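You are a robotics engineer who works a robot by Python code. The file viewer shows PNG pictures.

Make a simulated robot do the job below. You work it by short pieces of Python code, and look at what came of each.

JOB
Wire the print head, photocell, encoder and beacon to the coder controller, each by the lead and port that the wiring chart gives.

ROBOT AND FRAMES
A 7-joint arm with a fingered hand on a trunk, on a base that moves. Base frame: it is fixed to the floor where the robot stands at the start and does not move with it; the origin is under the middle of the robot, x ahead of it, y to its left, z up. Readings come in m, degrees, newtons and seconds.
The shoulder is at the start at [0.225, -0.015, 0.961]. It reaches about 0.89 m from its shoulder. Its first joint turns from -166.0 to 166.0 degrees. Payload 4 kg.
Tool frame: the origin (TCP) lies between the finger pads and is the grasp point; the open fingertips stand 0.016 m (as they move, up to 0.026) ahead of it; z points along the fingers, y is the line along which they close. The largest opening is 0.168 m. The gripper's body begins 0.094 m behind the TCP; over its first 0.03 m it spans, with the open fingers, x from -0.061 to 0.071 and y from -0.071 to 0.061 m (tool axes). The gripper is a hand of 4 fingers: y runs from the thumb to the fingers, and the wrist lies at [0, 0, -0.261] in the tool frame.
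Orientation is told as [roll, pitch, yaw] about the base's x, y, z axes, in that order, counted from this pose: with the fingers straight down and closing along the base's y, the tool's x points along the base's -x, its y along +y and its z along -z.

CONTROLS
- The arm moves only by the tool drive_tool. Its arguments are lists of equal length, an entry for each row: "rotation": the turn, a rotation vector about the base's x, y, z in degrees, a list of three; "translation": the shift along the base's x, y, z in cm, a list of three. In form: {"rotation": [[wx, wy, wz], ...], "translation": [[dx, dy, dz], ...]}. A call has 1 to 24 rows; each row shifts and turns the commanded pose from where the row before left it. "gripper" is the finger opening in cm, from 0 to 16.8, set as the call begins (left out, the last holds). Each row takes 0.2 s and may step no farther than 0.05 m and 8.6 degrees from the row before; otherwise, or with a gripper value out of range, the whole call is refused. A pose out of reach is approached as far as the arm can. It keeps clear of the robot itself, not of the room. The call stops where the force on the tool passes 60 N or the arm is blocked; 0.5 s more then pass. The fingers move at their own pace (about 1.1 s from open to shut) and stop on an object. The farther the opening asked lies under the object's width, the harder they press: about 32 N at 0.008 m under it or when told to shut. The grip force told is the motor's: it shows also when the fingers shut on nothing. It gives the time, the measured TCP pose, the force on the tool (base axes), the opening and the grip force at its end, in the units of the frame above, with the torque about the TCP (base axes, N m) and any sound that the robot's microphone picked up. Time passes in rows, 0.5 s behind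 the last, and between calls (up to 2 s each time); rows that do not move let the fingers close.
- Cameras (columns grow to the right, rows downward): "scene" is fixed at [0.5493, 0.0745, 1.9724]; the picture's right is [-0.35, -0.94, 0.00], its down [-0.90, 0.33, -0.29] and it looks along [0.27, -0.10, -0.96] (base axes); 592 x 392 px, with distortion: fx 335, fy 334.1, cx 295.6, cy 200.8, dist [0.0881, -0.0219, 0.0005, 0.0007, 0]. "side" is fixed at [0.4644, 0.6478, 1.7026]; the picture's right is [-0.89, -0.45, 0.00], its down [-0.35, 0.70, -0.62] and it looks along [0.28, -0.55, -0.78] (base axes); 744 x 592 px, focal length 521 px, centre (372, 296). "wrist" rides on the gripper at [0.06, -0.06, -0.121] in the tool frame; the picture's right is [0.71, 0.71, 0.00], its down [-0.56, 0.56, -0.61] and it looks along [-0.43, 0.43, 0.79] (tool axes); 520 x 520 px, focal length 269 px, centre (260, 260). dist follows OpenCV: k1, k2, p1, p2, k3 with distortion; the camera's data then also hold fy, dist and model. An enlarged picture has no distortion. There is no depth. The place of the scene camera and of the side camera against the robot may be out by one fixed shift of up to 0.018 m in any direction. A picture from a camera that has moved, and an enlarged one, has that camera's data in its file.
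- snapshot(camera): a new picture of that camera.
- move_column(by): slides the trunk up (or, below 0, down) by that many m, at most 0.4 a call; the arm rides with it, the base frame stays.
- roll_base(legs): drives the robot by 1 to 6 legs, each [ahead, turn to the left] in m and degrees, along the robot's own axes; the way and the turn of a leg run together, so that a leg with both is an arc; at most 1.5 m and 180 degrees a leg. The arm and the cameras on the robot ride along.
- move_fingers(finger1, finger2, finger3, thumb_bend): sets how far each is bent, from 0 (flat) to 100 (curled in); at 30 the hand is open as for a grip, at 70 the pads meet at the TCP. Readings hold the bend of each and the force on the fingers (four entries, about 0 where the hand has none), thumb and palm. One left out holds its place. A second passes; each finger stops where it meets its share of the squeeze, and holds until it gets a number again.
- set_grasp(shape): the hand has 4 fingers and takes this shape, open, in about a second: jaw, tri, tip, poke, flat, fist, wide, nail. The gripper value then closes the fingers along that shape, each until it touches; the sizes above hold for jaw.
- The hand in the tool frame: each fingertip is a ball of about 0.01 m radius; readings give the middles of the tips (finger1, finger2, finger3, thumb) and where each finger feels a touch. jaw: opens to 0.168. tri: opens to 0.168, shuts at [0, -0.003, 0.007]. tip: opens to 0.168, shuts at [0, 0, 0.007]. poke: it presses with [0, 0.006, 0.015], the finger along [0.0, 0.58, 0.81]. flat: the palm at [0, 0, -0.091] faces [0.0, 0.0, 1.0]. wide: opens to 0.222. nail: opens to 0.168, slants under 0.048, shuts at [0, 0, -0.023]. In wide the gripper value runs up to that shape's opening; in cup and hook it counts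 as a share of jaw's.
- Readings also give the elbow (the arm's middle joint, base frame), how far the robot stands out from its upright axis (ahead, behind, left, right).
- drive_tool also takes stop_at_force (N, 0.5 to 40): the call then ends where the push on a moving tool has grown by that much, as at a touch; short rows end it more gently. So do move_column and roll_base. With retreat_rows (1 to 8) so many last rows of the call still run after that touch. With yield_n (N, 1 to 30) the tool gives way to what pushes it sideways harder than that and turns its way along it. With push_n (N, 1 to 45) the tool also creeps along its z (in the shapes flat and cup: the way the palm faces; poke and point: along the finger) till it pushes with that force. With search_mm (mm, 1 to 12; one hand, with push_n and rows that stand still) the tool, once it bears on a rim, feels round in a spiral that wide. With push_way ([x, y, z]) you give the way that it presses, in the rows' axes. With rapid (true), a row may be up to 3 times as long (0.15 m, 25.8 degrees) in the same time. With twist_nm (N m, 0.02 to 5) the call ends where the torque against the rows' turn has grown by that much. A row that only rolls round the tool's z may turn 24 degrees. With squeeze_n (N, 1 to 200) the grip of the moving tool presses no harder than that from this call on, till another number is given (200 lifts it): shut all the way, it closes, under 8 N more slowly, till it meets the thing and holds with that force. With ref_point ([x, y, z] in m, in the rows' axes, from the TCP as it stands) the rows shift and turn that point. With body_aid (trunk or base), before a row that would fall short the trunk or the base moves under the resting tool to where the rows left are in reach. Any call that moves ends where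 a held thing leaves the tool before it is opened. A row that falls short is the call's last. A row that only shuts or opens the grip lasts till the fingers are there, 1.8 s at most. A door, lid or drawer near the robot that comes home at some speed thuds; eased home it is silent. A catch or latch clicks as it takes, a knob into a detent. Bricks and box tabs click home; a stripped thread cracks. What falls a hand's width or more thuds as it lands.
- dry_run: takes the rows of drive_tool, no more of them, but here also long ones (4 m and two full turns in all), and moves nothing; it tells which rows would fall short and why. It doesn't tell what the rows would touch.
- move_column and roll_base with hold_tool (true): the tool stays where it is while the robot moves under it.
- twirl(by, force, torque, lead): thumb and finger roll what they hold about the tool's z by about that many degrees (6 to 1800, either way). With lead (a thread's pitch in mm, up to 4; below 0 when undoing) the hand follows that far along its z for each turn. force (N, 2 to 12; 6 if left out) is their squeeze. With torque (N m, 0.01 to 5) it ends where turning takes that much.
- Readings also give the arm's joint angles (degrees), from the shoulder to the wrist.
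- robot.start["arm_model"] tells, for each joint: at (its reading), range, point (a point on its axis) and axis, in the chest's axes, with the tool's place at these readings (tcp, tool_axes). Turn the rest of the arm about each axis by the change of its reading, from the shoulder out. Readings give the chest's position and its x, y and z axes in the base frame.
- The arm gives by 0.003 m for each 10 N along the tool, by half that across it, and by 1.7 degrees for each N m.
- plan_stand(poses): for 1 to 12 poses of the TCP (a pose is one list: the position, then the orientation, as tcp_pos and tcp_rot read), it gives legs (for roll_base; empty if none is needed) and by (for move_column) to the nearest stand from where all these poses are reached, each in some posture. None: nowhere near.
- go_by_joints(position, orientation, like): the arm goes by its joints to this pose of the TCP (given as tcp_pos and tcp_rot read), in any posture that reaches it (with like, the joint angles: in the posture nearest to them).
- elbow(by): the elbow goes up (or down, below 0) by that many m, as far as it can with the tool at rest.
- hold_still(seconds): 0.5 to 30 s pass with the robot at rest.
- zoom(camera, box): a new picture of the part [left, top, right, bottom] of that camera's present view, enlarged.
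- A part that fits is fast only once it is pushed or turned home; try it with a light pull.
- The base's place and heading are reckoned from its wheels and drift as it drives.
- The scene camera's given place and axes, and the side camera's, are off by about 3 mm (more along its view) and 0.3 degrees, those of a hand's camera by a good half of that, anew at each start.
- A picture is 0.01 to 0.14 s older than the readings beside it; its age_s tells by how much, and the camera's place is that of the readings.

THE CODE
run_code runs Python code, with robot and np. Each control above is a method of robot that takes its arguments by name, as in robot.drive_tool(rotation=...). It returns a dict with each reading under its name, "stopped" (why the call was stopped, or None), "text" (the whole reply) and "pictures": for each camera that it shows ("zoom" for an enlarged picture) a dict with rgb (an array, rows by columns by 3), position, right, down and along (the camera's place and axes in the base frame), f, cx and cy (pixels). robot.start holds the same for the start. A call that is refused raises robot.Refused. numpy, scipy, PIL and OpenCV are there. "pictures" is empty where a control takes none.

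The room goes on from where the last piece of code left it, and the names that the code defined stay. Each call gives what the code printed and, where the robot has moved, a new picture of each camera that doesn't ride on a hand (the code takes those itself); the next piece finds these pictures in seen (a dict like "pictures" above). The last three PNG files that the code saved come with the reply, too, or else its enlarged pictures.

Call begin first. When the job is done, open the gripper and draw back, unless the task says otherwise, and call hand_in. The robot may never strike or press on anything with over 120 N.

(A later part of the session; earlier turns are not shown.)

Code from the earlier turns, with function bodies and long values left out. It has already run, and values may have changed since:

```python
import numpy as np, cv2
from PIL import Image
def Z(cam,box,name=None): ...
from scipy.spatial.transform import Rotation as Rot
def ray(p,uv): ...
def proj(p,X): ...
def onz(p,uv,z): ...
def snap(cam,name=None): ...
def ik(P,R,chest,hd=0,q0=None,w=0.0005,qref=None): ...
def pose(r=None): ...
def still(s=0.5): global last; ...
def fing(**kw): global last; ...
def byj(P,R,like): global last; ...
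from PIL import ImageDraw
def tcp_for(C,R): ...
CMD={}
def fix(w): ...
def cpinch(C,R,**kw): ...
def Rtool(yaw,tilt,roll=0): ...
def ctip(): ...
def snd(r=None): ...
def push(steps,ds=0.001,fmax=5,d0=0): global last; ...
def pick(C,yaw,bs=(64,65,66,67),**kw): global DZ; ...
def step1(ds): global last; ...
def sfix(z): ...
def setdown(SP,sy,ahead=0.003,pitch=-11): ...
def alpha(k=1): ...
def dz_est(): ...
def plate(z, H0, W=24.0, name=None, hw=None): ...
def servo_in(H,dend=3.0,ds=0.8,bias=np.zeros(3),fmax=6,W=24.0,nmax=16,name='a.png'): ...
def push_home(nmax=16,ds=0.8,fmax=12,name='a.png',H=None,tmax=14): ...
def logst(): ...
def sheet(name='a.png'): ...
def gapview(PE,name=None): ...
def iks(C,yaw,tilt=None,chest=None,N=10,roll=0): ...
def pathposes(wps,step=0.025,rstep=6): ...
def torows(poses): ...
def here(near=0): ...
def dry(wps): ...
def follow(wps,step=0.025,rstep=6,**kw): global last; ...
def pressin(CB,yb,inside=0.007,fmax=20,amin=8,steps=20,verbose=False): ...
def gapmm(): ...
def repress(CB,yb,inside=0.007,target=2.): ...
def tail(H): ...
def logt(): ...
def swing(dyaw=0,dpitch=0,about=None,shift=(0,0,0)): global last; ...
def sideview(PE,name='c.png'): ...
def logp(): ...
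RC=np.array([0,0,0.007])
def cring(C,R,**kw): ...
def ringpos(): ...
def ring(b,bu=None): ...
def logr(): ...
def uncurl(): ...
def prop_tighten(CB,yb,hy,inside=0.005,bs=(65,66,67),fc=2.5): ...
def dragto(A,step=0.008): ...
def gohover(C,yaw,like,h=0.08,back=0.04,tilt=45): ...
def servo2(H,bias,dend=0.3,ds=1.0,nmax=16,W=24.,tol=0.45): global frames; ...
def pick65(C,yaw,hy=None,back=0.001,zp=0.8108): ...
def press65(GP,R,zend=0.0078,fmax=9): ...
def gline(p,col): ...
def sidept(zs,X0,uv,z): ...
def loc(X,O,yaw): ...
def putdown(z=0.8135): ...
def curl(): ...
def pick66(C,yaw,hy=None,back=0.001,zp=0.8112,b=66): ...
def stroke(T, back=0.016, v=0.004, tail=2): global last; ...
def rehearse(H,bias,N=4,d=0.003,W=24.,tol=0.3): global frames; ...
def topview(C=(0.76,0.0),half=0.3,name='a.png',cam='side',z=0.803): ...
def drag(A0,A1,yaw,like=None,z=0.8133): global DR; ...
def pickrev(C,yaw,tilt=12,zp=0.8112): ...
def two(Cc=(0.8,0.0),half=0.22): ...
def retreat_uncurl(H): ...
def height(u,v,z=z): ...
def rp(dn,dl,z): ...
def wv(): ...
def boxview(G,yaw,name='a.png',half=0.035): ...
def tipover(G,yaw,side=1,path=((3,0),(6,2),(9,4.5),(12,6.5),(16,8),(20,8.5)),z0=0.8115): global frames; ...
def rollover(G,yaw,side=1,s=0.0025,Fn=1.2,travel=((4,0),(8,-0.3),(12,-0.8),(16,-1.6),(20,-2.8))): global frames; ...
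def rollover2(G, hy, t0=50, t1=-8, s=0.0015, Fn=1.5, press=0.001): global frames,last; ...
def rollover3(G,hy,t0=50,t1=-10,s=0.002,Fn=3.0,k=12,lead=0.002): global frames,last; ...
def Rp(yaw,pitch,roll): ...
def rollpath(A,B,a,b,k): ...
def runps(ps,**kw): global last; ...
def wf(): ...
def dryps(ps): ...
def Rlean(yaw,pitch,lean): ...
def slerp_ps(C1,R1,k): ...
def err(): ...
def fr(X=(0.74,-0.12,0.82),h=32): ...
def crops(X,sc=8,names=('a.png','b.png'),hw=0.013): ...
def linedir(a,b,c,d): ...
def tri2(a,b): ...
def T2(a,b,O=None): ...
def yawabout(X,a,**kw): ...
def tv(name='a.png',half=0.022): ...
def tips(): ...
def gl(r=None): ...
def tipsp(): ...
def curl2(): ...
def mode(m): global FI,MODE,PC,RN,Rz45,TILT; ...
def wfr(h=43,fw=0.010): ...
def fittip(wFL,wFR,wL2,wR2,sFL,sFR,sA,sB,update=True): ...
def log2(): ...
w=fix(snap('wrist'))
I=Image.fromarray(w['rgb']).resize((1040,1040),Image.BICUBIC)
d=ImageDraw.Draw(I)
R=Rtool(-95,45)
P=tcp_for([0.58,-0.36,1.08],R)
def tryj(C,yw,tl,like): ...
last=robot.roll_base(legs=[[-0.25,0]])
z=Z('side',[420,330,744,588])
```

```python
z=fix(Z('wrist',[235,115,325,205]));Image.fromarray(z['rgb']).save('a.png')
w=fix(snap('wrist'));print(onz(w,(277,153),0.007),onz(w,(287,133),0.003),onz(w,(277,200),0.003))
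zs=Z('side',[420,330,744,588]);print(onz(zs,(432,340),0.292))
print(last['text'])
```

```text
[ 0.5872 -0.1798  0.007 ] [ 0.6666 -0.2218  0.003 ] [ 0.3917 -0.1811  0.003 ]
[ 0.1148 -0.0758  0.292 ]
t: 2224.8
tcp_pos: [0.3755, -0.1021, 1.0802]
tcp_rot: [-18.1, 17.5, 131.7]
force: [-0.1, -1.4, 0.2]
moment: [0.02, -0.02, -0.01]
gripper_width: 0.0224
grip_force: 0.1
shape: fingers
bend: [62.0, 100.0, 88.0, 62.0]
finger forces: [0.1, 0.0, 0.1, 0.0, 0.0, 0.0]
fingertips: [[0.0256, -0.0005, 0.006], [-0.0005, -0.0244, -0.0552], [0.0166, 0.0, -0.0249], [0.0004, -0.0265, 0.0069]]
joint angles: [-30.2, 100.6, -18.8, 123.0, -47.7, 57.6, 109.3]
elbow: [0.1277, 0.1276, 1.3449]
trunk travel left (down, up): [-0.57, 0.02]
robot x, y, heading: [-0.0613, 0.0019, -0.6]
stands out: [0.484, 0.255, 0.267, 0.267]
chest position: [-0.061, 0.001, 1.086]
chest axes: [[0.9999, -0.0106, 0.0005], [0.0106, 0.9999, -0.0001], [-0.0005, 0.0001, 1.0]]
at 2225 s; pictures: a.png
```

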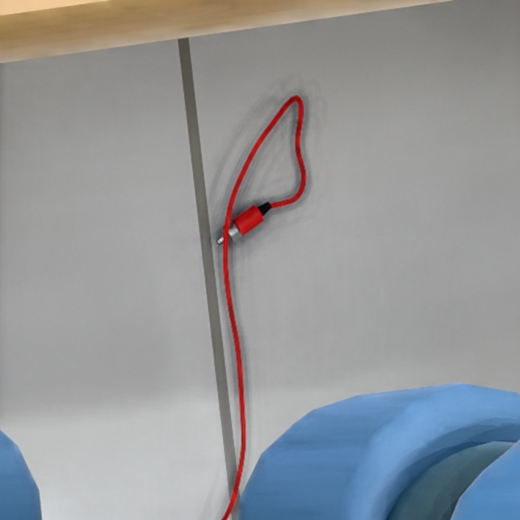

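```python
last=robot.roll_base(legs=[[-0.15,0]]);CMD['P'],CMD['R']=pose();print(last['stopped'],last['robot x, y, heading'],snd())
cpinch([0.30,-0.33,1.05],Rtool(-10,8),step=0.025);print(last['joint angles'])
zs=Z('side',[450,380,716,592]);Image.fromarray(zs['rgb']).save('a.png')
zc=Z('scene',[270,270,452,391]);Image.fromarray(zc['rgb']).save('b.png');snap('wrist','c.png')
```

```text
None [-0.2076, -0.0, -0.7] []
[-5.7, 64.4, 20.6, 79.1, -22.3, 73.8, 107.4]
at 2229 s; pictures: scene, side, a.png, b.png, c.png
```

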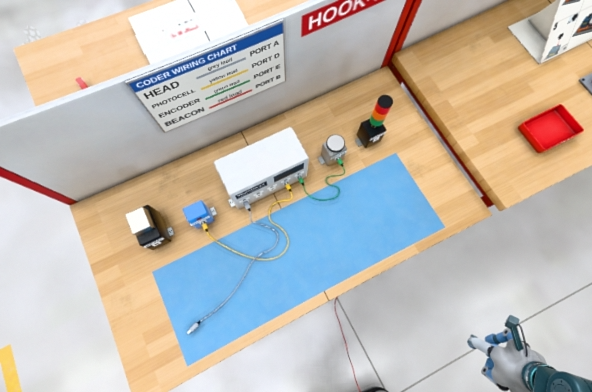

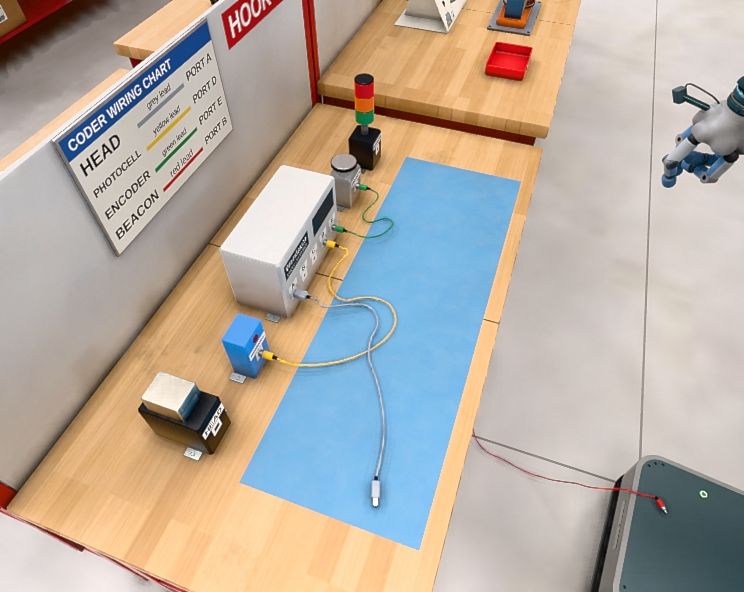

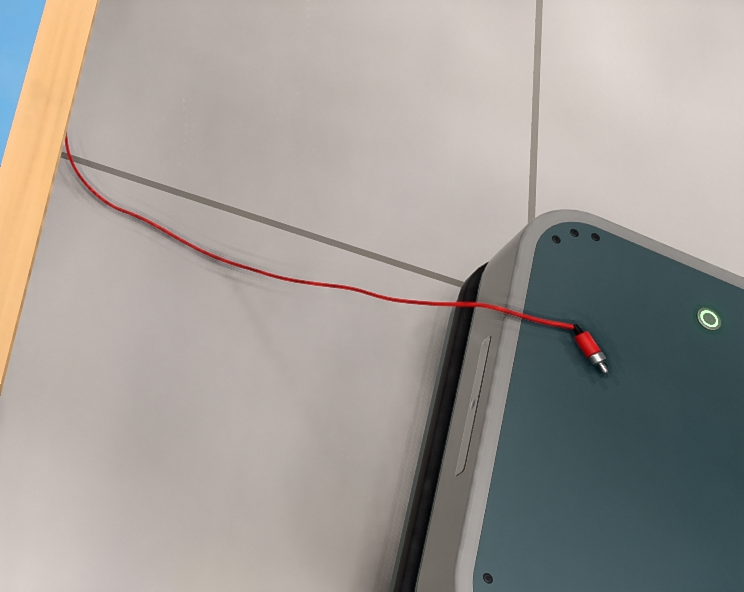

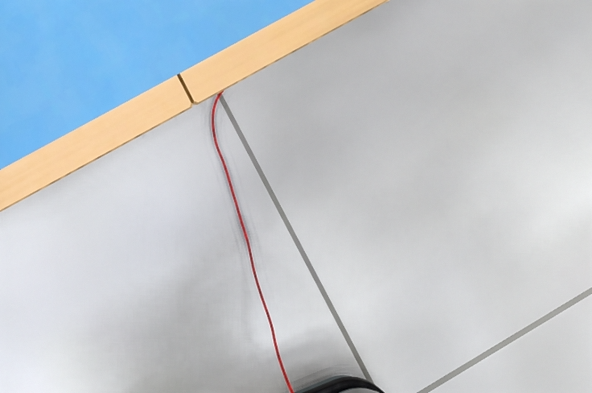

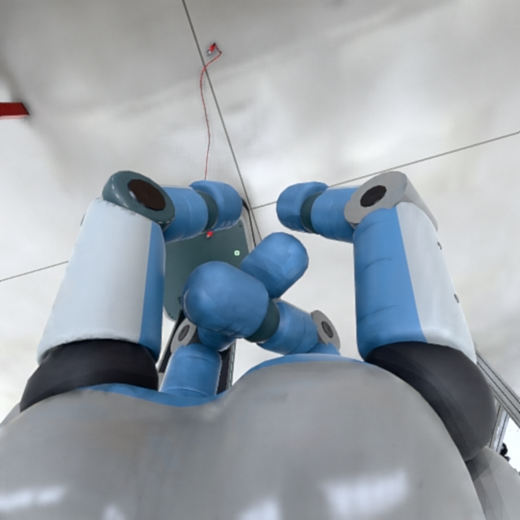

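```python
from scipy.spatial import cKDTree
def redpts(p):
    a=p['rgb'].astype(int);m=(a[...,0]-a[...,1]>55)&(a[...,0]-a[...,2]>50)&(a[...,1]<0.55*a[...,0])
    v,u=np.nonzero(m);return np.c_[u+.5,v+.5]
def projm(p,X):
    X=X-p['position'];z=X@p['along'];return np.c_[p['cx']+p['f']*(X@p['right'])/z,p['cy']+p['f']*(X@p['down'])/z]
def curve(pa,pb,uvs,zr=(-0.02,0.33)):
    kd=cKDTree(redpts(pb));out=[]
    for uv in uvs:
        o,d=ray(pa,uv);zz=np.arange(*zr,0.001);X=o+((zz-o[2])/d[2])[:,None]*d
        dist=kd.query(projm(pb,X))[0];m=dist<dist.min()+0.7;out.append(np.r_[X[m].mean(0),dist.min()])
    return np.array(out)
zw=fix(Z('wrist',[110,30,310,230]));Image.fromarray(zw['rgb']).save('a.png')
s1=sfix(zs);rp_=redpts(s1);uvs=[(u,rp_[np.abs(rp_[:,0]-u)<1.1,1].mean()) for u in range(80,560,30)]
print(np.round(curve(s1,zw,uvs),3))
```

```text
[[  0.456  -0.138   0.01    0.101]
 [  0.411  -0.128  -0.005   0.207]
 [  0.374  -0.128  -0.004   0.24 ]
 [  0.336  -0.125  -0.004   0.47 ]
 [  0.299  -0.121  -0.002   0.143]
 [  0.264  -0.117   0.01    0.174]
 [  0.234  -0.109   0.039   1.361]
 [  0.206  -0.102   0.069   1.607]
 [  0.181  -0.097   0.101   0.355]
 [  0.157  -0.093   0.132   0.795]
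 [  0.13   -0.09    0.149  11.76 ]
 [  0.104  -0.092   0.165  31.961]
 [  0.08   -0.094   0.183  51.382]
 [  0.058  -0.099   0.203  70.25 ]
 [  0.034  -0.101   0.215  89.288]
 [  0.007  -0.103   0.22  108.151]]
at 2229 s; pictures: a.png
```

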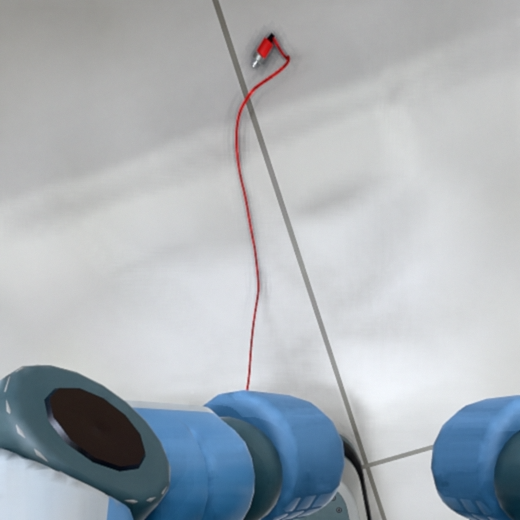

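```python
uncurl();fing(finger1=50,finger2=50,finger3=50,thumb_bend=50)
chs=np.array(last['chest position']);q=np.array(last['joint angles'])
def ringpose(C,yaw,tilt): R=Rtool(yaw,tilt);return np.array(C)-R@RC,R
for cz,C_,tl in ((1.08,[0.27,-0.11,0.62],-10),(0.8,[0.27,-0.11,0.34],-10),(0.8,[0.23,-0.107,0.15],-15),(0.8,[0.2,-0.10,0.04],-15),(0.8,[0.29,-0.12,0.3],-10),(1.08,[0.29,-0.12,0.9],0),(1.08,[0.33,-0.12,1.15],15),(1.08,[0.38,-0.12,1.36],30)):
    P,R=ringpose(C_,-12,tl);q,e=ik(P,R,np.array([chs[0],chs[1],cz]),0,q);print(cz,C_,np.round(q),round(e,4))
```

```text
[62.0, 66.0, 62.0, 62.0]
1.08 [0.27, -0.11, 0.62] [-28.  59.  68.  95.   4.  26. 114.] 0.0
0.8 [0.27, -0.11, 0.34] [-28.  59.  68.  95.   4.  26. 114.] 0.0
0.8 [0.23, -0.107, 0.15] [  3.  19. 107.  68.   3.  20. 125.] 0.0
0.8 [0.2, -0.1, 0.04] [ 16.  -1. 118.  64.   1.   7. 132.] 0.0569
0.8 [0.29, -0.12, 0.3] [ 15.  -1.  73.  99.   1.  18. 132.] 0.0
1.08 [0.29, -0.12, 0.9] [ 52. -53.  13. 117.   0.  49. 149.] 0.0
1.08 [0.33, -0.12, 1.15] [ 48. -60.  -1.  84.  40.  80. 119.] 0.0
1.08 [0.38, -0.12, 1.36] [ 14.  -1.  16.  17.   1. 115. 134.] 0.0088
at 2233 s; pictures: scene, side
```

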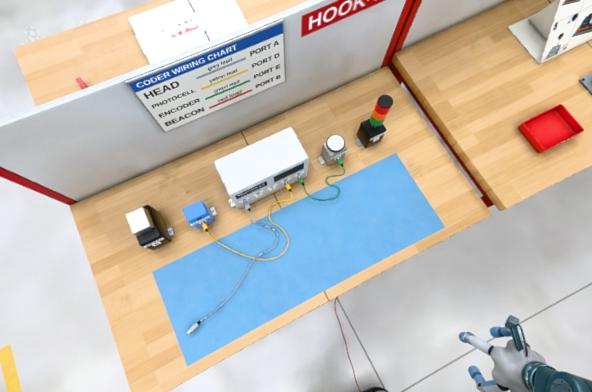

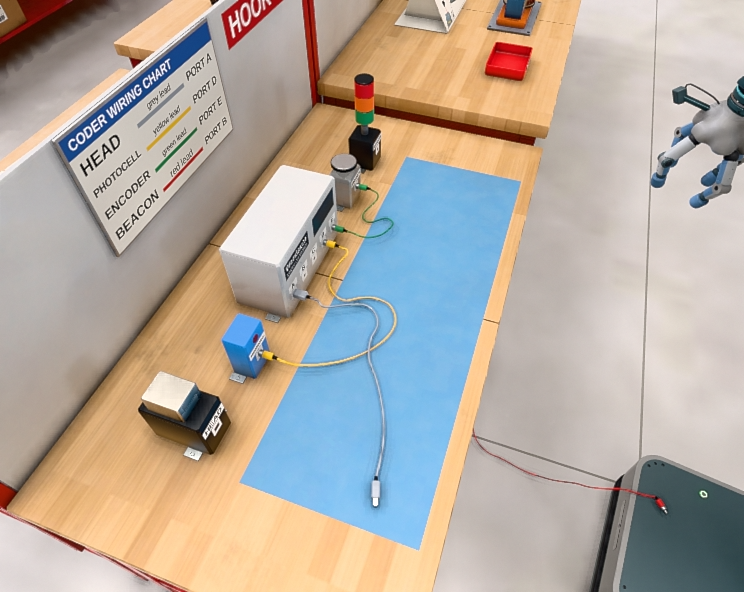

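```python
def ringps(C1,R1,k):
    C0=ringpos();R0=CMD['R'];rv=Rot.from_matrix(R1@R0.T).as_rotvec();out=[]
    for i in range(1,k+1):
        s=i/k;R=Rot.from_rotvec(s*rv).as_matrix()@R0;out.append((C0+s*(np.array(C1)-C0)-R@RC,R))
    return out
ps=ringps([0.26,-0.115,0.71],Rtool(-12,-8),16);r=dryps(ps);runps(ps);err()
last=robot.move_column(by=-0.4);CMD['P'],CMD['R']=pose();print(last['stopped'],last['chest position'],ringpos(),last['elbow'])
ps=ringps([0.225,-0.107,0.20],Rtool(-12,-12),8);r=dryps(ps)
if 'every row' in r['text']: runps(ps);err()
CMD['P'],CMD['R']=pose()
zw=fix(snap('wrist','c.png'));zs=Z('side',[450,380,716,592]);Image.fromarray(zs['rgb']).save('a.png')
```

```text
every row is in reach
fingertips at the last pose, as now bent (base frame): [[0.289, -0.158, 0.706], [0.219, -0.143, 0.715], [0.234, -0.072, 0.715], [0.304, -0.087, 0.705]]
[-33.8, 67.2, 53.1, 104.0, 3.4, 30.1, 111.6]
pinch [ 0.2767 -0.1172  0.7067] dP [ 3.1  0.7 -1.4] dR [-0.1 -0.1 -0.1]
None [-0.2084, 0.0021, 0.6927] [ 0.2616 -0.1146  0.3102] [0.1793, -0.0362, 0.824]
every row is in reach
fingertips at the last pose, as now bent (base frame): [[0.253, -0.149, 0.192], [0.184, -0.135, 0.206], [0.199, -0.064, 0.206], [0.268, -0.078, 0.191]]
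[-32.2, 66.7, 74.3, 94.4, 4.8, 22.3, 110.6]
pinch [ 0.2387 -0.111   0.1965] dP [ 0.3 -1.2 -0.6] dR [ 0.2 -0.3 -0. ]
at 2244 s; pictures: scene, side, c.png, a.png
```

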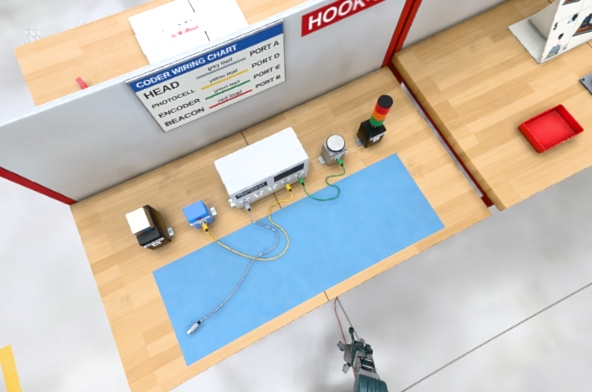

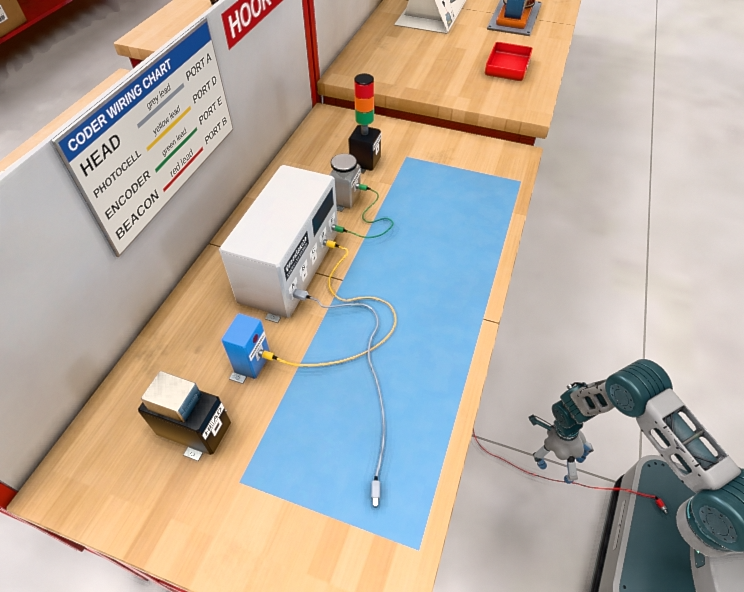

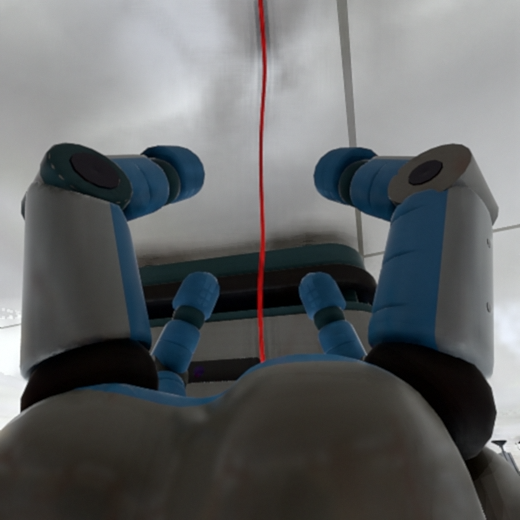

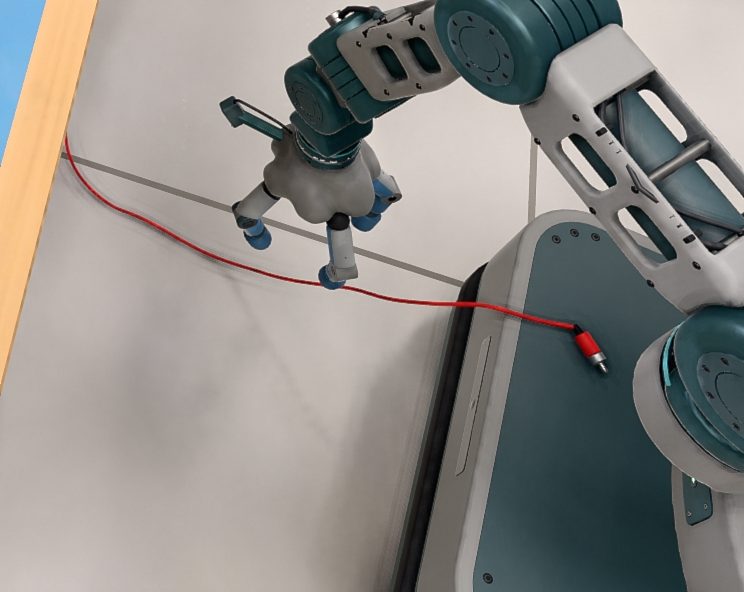

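```python
s1=sfix(zs);rp_=redpts(s1);uvs=[(u,rp_[np.abs(rp_[:,0]-u)<1.1,1].mean()) for u in (200,230,260,290,310,360,390)]
cv=curve(s1,zw,uvs);print(np.round(cv,3))
ps=ringps([0.198,-0.1015,0.048],Rtool(-12,-15),16);r=dryps(ps)
if 'every row' in r['text']: runps(ps,stop_at_force=6);err();print(last['finger forces'],last['force'])
zw=fix(snap('wrist','c.png'));zs=Z('side',[500,420,660,548]);Image.fromarray(zs['rgb']).save('a.png')
```

```text
[[ 0.298 -0.123 -0.007  0.127]
 [ 0.264 -0.12   0.005  0.21 ]
 [ 0.234 -0.112  0.034  0.009]
 [ 0.206 -0.104  0.065  0.356]
 [ 0.188 -0.101  0.084  0.309]
 [ 0.147 -0.094  0.135  0.245]
 [ 0.123 -0.086  0.163  0.064]]
every row is in reach
fingertips at the last pose, as now bent (base frame): [[0.225, -0.143, 0.039], [0.157, -0.128, 0.057], [0.172, -0.058, 0.056], [0.24, -0.072, 0.037]]
[-21.0, 52.6, 107.6, 65.0, 5.9, 21.5, 113.5]
pinch [ 0.2115 -0.1044  0.0439] dP [ 0.3 -0.  -0.5] dR [-0.3  0.2 -0.1]
[0.0, 0.1, 0.0, 0.0, 0.1, 0.0] [-0.4, -0.2, 0.4]
at 2251 s; pictures: scene, side, c.png, a.png
```

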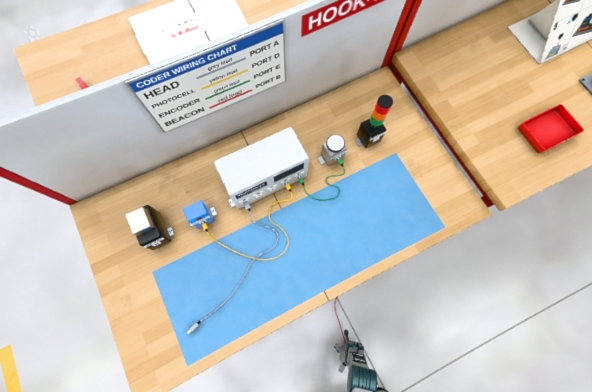

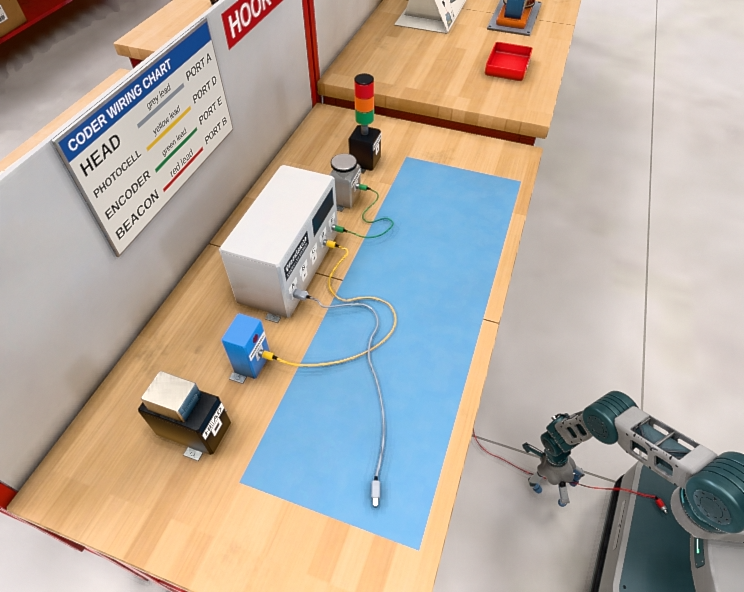

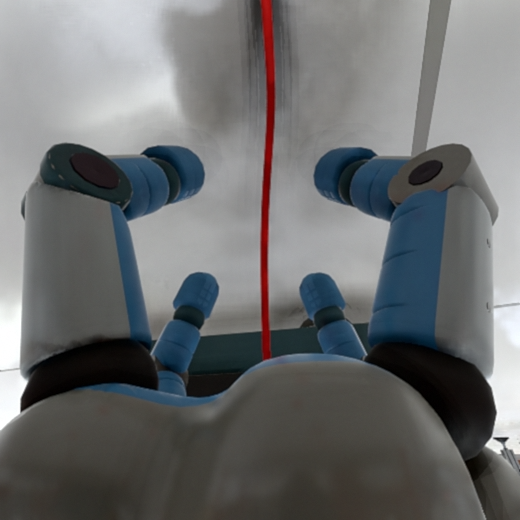

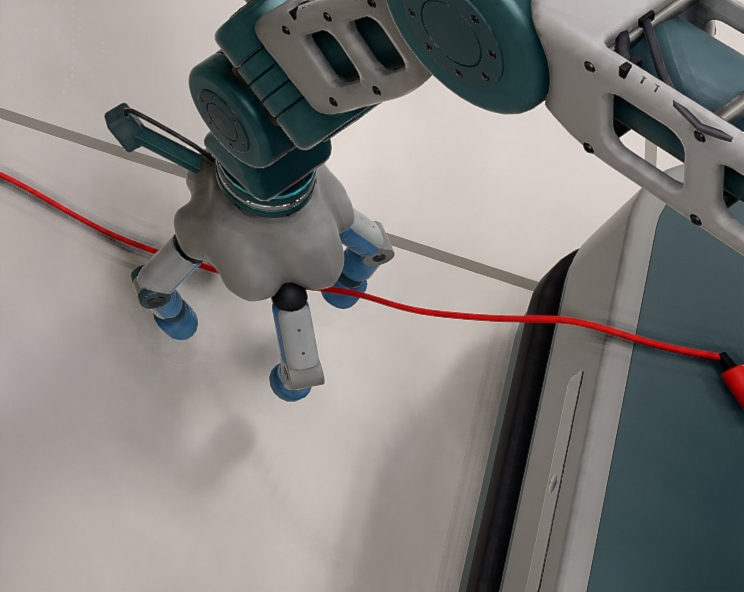

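```python
cring([0.194,-0.103,0.036],Rtool(-12,-15),step=0.004);err()
ring(62);ring(67);snap('wrist','b.png');ring(71);still(0.5);print(last['bend'],last['fingertips'])
ps=ringps([0.225,-0.11,0.11],Rtool(-12,-12),10);runps(ps)
zw=fix(snap('wrist','c.png'));zs=Z('side',[500,420,660,548]);Image.fromarray(zs['rgb']).save('a.png')
```

```text
pinch [ 0.2076 -0.1053  0.0329] dP [0.4 0.6 0.5] dR [-0.3  0.2 -0.1]
[61.0, 61.0, 61.0, 62.0] [0.1, 0.0, 0.1, 0.1, 0.1, 0.0] [-0.1  0.2 -0.4]
[67.0, 67.0, 67.0, 67.0] [0.1, 0.0, 0.1, 0.0, 0.0, 0.0] [-0.4  0.2 -0.1]
[69.0, 69.0, 69.0, 70.0] [0.0, 0.1, 0.1, 0.0, 0.0, 0.0] [ 0.2 -0.2  0. ]
[69.0, 69.0, 69.0, 70.0] [[0.0112, 0.0, 0.0068], [-0.0002, 0.0106, 0.0064], [-0.0126, -0.0003, 0.0068], [-0.0001, -0.0116, 0.0075]]
[-26.4, 59.4, 94.4, 75.9, 5.0, 21.0, 112.2]
at 2258 s; pictures: scene, side, b.png, c.png, a.png
```

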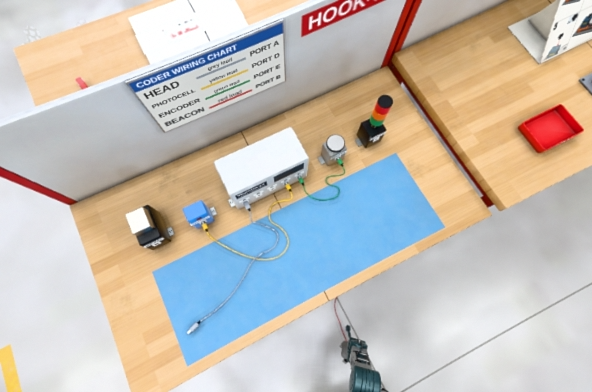

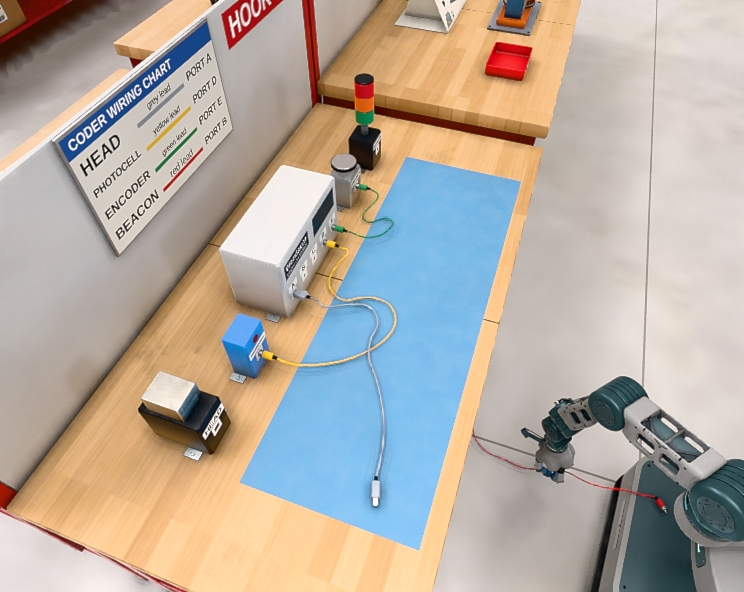

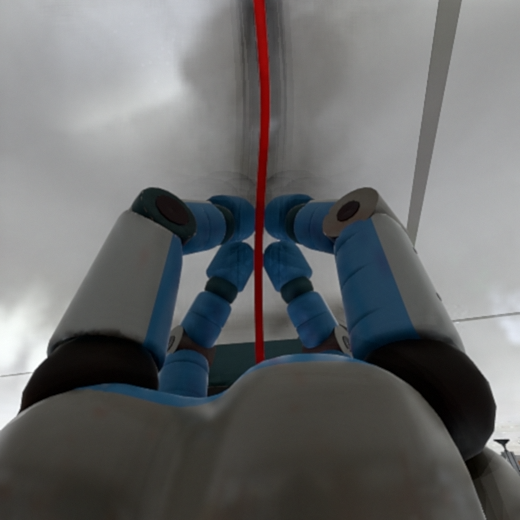

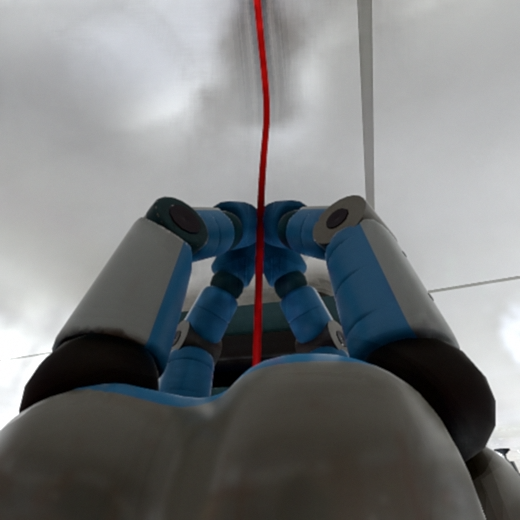

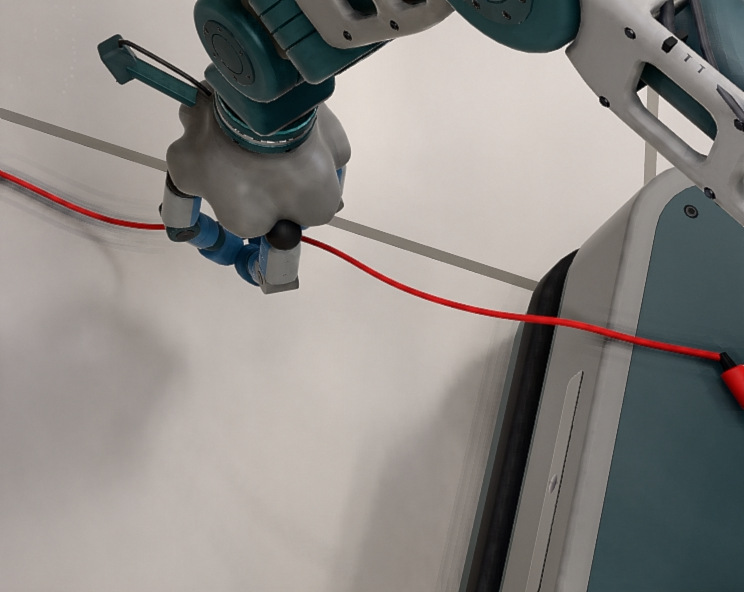

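```python
for C_,tl,k in (([0.275,-0.118,0.19],-10,12),([0.30,-0.125,0.31],-6,14)):
    runps(ringps(C_,Rtool(-12,tl),k))
zs=Z('side',[450,360,716,572]);Image.fromarray(zs['rgb']).save('a.png')
runps(ringps([0.29,-0.125,0.42],Rtool(-12,-2),14));print(last['elbow'])
zs=Z('side',[450,360,716,572]);Image.fromarray(zs['rgb']).save('b.png');snap('wrist','c.png')
```

```text
[-28.8, 60.0, 79.5, 82.6, 4.1, 27.7, 113.7]
[-35.8, 68.1, 60.3, 92.0, 2.9, 33.5, 112.6]
[-39.5, 74.1, 37.7, 103.3, 1.7, 41.4, 110.7]
[0.1354, -0.0032, 0.8892]
at 2269 s; pictures: scene, side, a.png, b.png, c.png
```

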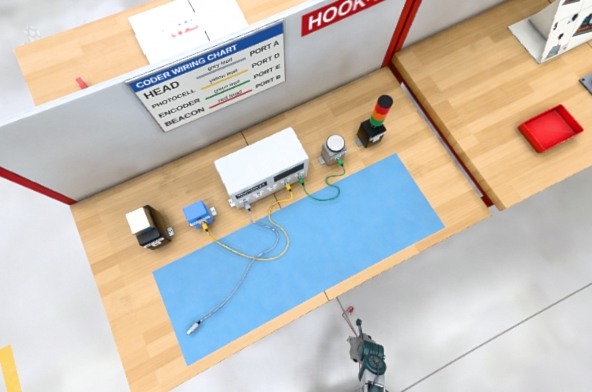

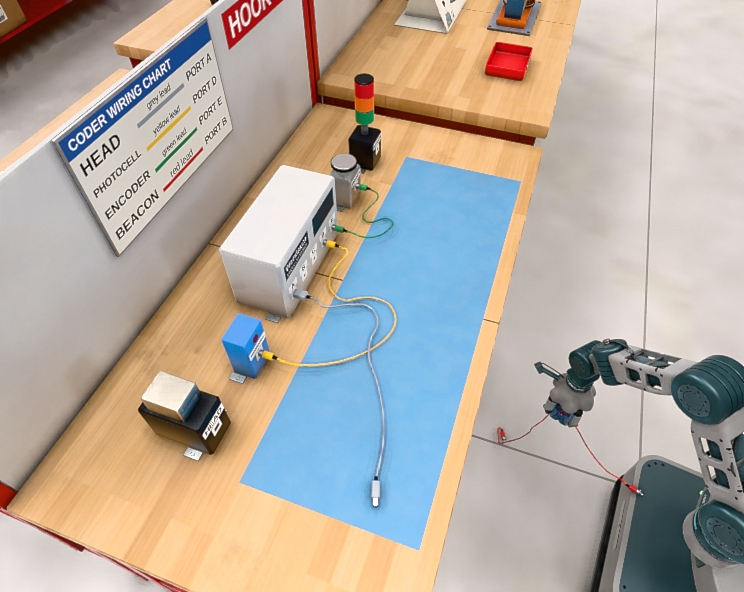

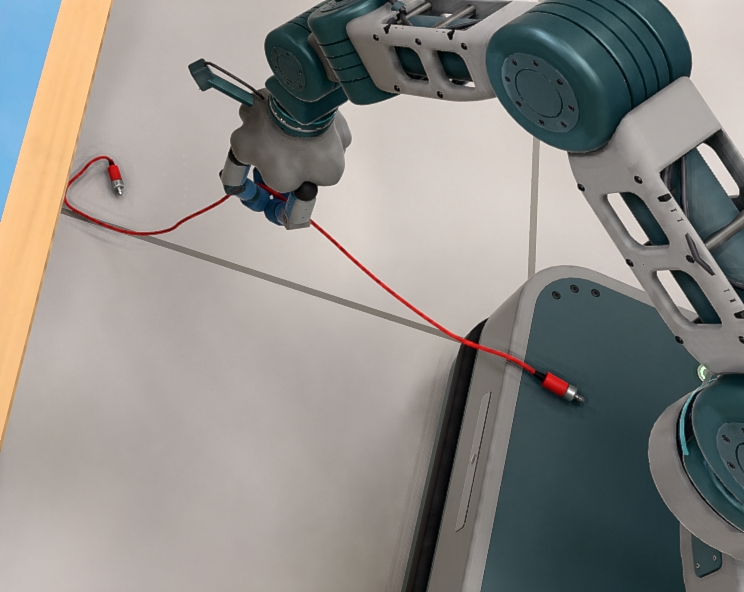

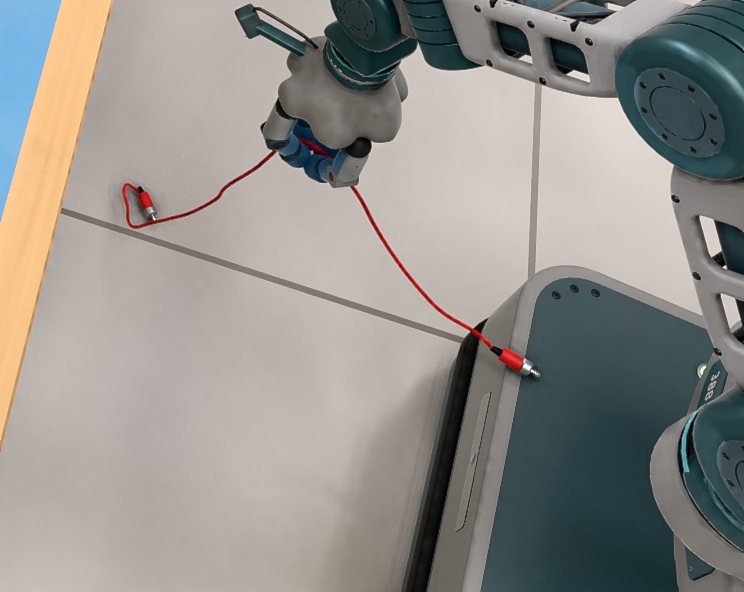

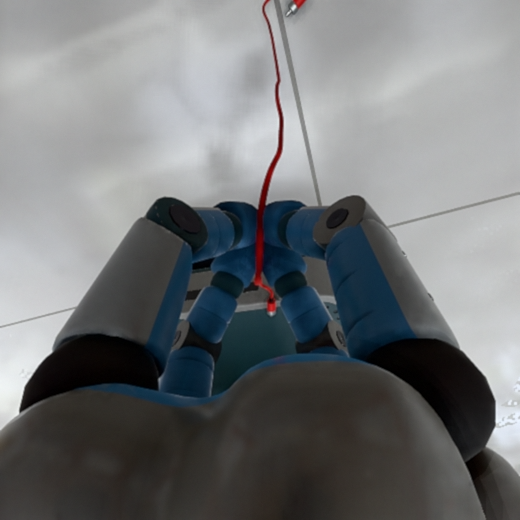

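```python
last=robot.move_column(by=0.33,hold_tool=True);CMD['P'],CMD['R']=pose();print(last['stopped'],last['chest position'],ringpos(),last['joint angles'])
for C_ in ([0.17,-0.12,0.55],[0.2,-0.125,0.54],[0.23,-0.125,0.52]):
    ps=ringps(C_,Rtool(-12,-4),20);r=dryps(ps)
    if 'every row' in r['text']: runps(ps);break
zs=Z('side',[478,340,744,552]);Image.fromarray(zs['rgb']).save('b.png');snap('wrist','c.png')
```

```text
None [-0.2086, 0.0014, 0.9503] [ 0.2914 -0.1234  0.4184] [-31.7, 65.2, 81.5, 83.5, 1.2, 17.0, 112.5]
every row is in reach
fingertips at the last pose, as now bent (base frame): [[0.176, -0.129, 0.55], [0.16, -0.125, 0.552], [0.163, -0.109, 0.552], [0.179, -0.113, 0.551]]
[-39.0, 85.7, 49.5, 120.7, 2.4, 12.9, 99.6]
at 2285 s; pictures: scene, side, b.png, c.png
```

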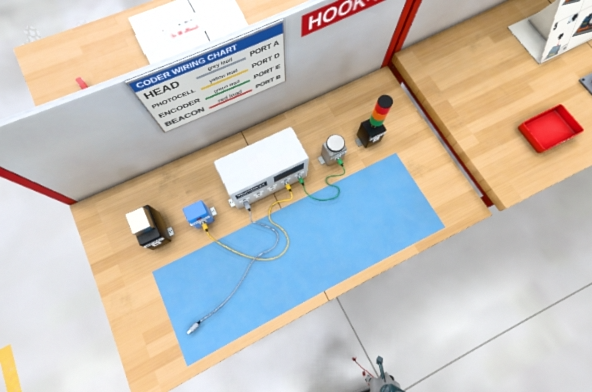

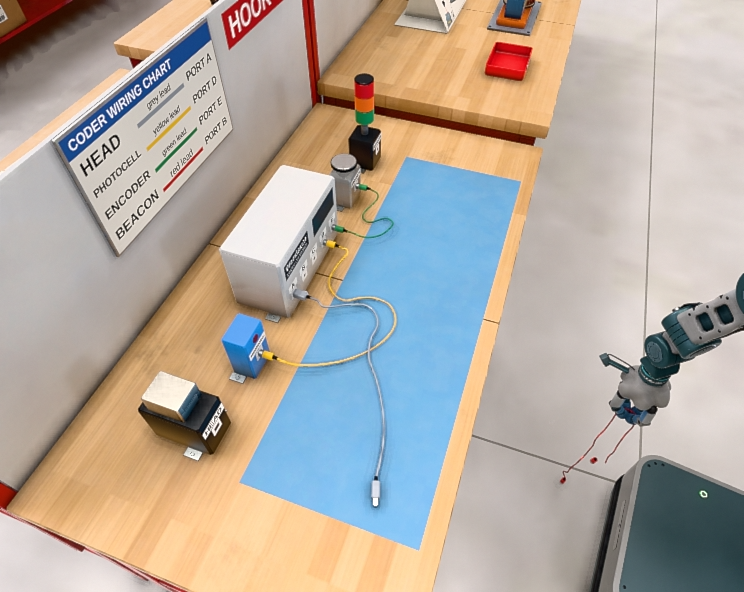

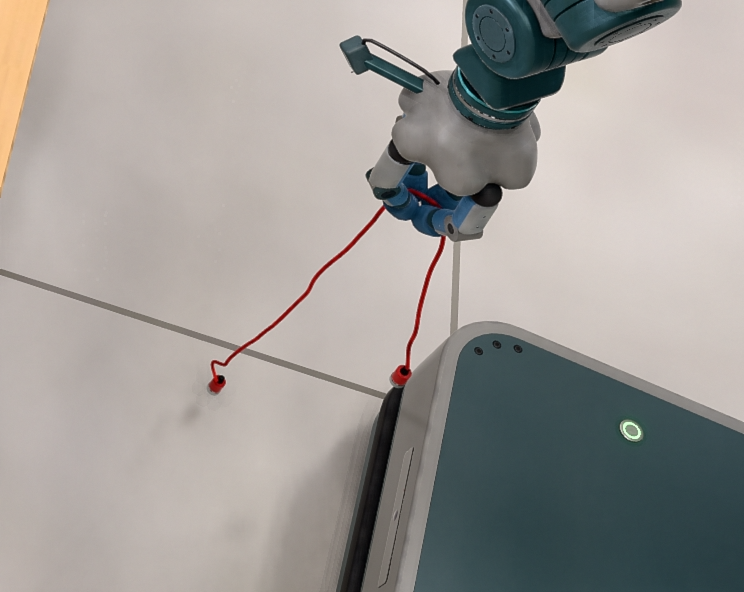

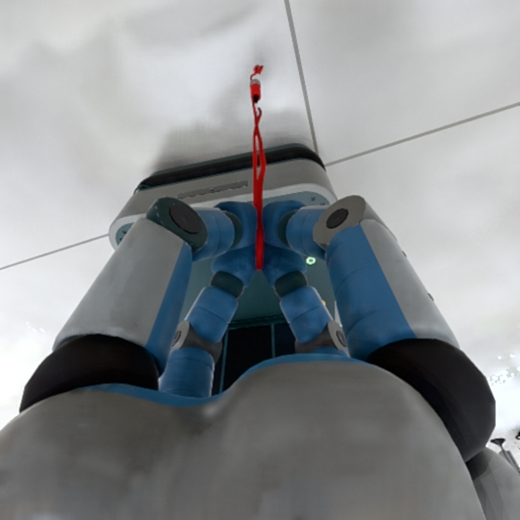

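```python
def blobs(p,k=5):
    a=p['rgb'].astype(int);m=((a[...,0]-a[...,1]>45)&(a[...,0]-a[...,2]>45)&(a[...,1]<0.55*a[...,0])).astype(np.uint8)
    m=cv2.morphologyEx(m,cv2.MORPH_OPEN,cv2.getStructuringElement(cv2.MORPH_ELLIPSE,(k,k)))
    k_,lab,st,cen=cv2.connectedComponentsWithStats(m);return [c+.5 for c in cen[1:]]
def hang(box=[478,340,744,552],k=9):
    zs=Z('side',box);Image.fromarray(zs['rgb']).save('b.png');C0=ringpos()
    for c in blobs(zs,k):
        o,d=ray(sfix(zs),c);t=((C0-o)[:2]@d[:2])/(d[:2]@d[:2]);X=o+t*d;print(np.round(c),'below hand',np.round(X-C0,3))
for i in range(3):
    still(2.0);hang()
```

```text
[354. 362.] below hand [-0.048  0.022 -0.272]
[233. 391.] below hand [ 0.012 -0.004 -0.505]
[313. 336.] below hand [-0.01   0.004 -0.293]
[232. 390.] below hand [ 0.013 -0.005 -0.506]
[347. 361.] below hand [-0.044  0.02  -0.281]
[232. 391.] below hand [ 0.012 -0.004 -0.507]
at 2295 s; pictures: scene, side, b.png
```

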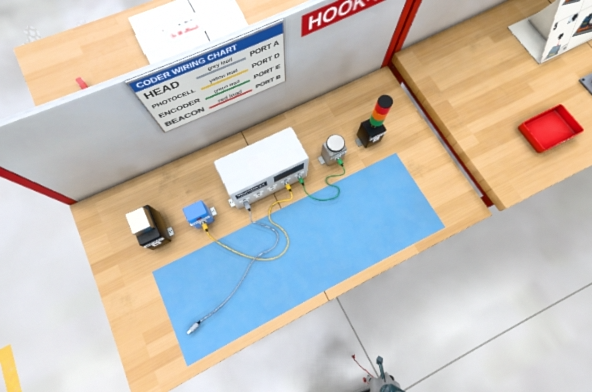

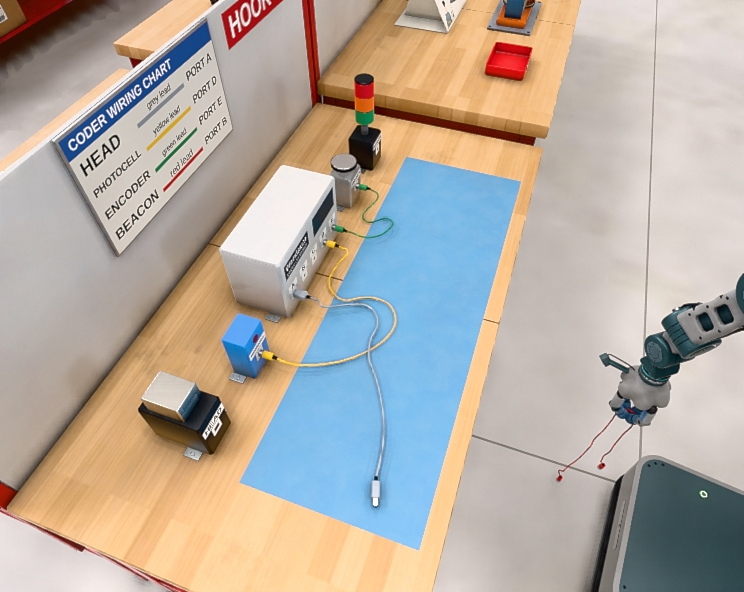

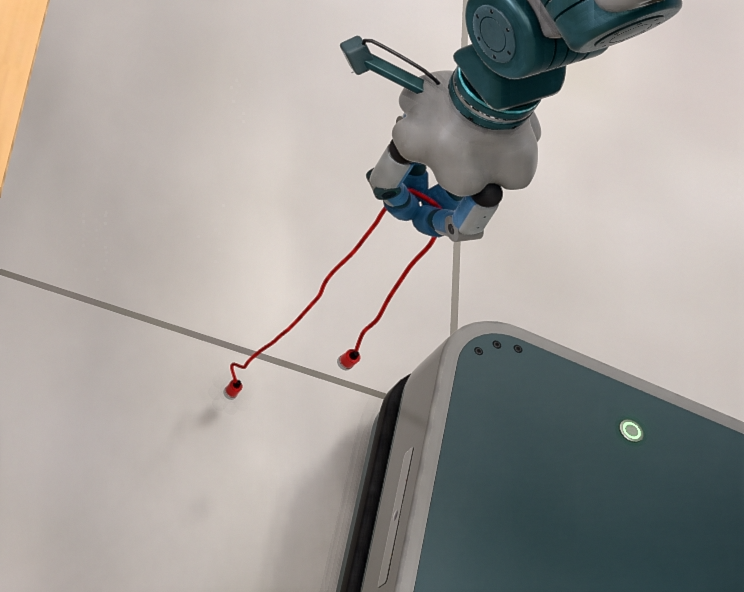

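```python
chs=np.array(last['chest position']);q=np.array(last['joint angles'])
for cx,cz,C_,yw,tl in ((-0.208,1.10,[0.26,-0.17,0.75],-12,0),(-0.208,1.10,[0.28,-0.2,0.8],80,0),(-0.208,1.10,[0.28,-0.2,0.85],170,0),(-0.208,1.10,[0.30,-0.26,1.1],170,-15),(-0.208,1.10,[0.32,-0.34,1.25],160,-35),(-0.208,1.10,[0.324,-0.40,1.38],160,-50),
    (0.188,1.10,[0.72,-0.40,1.38],160,-50),(0.188,1.10,[0.725,-0.2,1.115],175,-25),(0.188,1.10,[0.69,-0.05,0.96],180,-12),(0.188,1.10,[0.655,0.075,0.82],185,-5)):
    P,R=ringpose(C_,yw,tl);q,e=ik(P,R,np.array([cx,0,cz]),0,q);print(C_,np.round(q),round(e,4))
```

```text
[0.26, -0.17, 0.75] [-29.  72.  44. 111.   0.  25. 103.] 0.0
[0.28, -0.2, 0.8] [-21.  65.  38. 109.   0.  34.  11.] 0.0
[0.28, -0.2, 0.85] [-13.  55.  27. 114.   0.  39. -77.] 0.0
[0.3, -0.26, 1.1] [ 11.  40.  -3. 101. -27.  68. -60.] 0.0
[0.32, -0.34, 1.25] [ 51.  -3.  -4.  78. -44.  68. -26.] 0.0
[0.324, -0.4, 1.38] [ 85. -47.  14.  39. -37.  71. -20.] 0.0156
[0.72, -0.4, 1.38] [ 85. -47.  14.  39. -37.  71. -20.] 0.0156
[0.725, -0.2, 1.115] [ 92. -89.  10.  86.   1.  59. -45.] 0.0
[0.69, -0.05, 0.96] [ 63. -81.   7. 117.   5.  44. -30.] 0.0
[0.655, 0.075, 0.82] [ 50. -87.  30. 118.   3.  28. -15.] 0.0
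at 2295 s; pictures: none, as the robot has not moved
```

```python
def ringpath(wps,step=0.012,rstep=3):
    out=[]
    for a,b in zip(wps[:-1],wps[1:]):
        k=max(1,int(np.ceil(max(np.linalg.norm(np.array(b[0])-a[0])/step,np.hypot(b[1]-a[1],b[2]-a[2])/rstep))))
        for i in range(1,k+1):
            s=i/k;out.append(ringpose(np.array(a[0])+s*(np.array(b[0])-a[0]),a[1]+s*(b[1]-a[1]),a[2]+s*(b[2]-a[2])))
    return out
for C_,yw,tl in (([0.72,-0.37,1.375],160,-62),([0.72,-0.37,1.375],170,-62),([0.72,-0.34,1.375],170,-58)):
    P,R=ringpose(C_,yw,tl);q_,e=ik(P,R,np.array([0.188,0,1.1]),0,np.array([51,-3,-4,78,-44,68,-26.]));print(C_,np.round(q_),round(e,4))
runps(ringpath([(ringpos(),-12,-4),([0.25,-0.16,0.62],-12,0)],step=0.006))
last=robot.move_column(by=0.148);CMD['P'],CMD['R']=pose();print(last['stopped'],last['chest position'],ringpos())
ps=ringpath([(ringpos(),-12,0),([0.28,-0.2,0.82],80,0),([0.28,-0.2,0.86],168,0)]);r=dryps(ps)
if 'every row' in r['text']: runps(ps)
still(2.0);hang([500,200,744,394])
```

```text
[0.72, -0.37, 1.375] [ 70. -25. -10.  78. -33.  47. -32.] 0.0
[0.72, -0.37, 1.375] [ 91. -46.   6.  59. -48.  47. -24.] 0.0
[0.72, -0.34, 1.375] [ 88. -47.   6.  55. -50.  55. -19.] 0.0
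[-35.8, 79.8, 41.6, 110.2, -0.3, 28.2, 102.8]
None [-0.209, 0.0004, 1.0971] [ 0.2498 -0.1589  0.7687]
every row is in reach
fingertips at the last pose, as now bent (base frame): [[0.272, -0.191, 0.86], [0.288, -0.195, 0.86], [0.286, -0.211, 0.86], [0.27, -0.207, 0.86]]
[-22.5, 65.5, 28.5, 107.6, 0.0, 44.0, -76.9]
[248. 492.] below hand [ 0.018 -0.004 -0.298]
at 2320 s; pictures: scene, side, b.png
```

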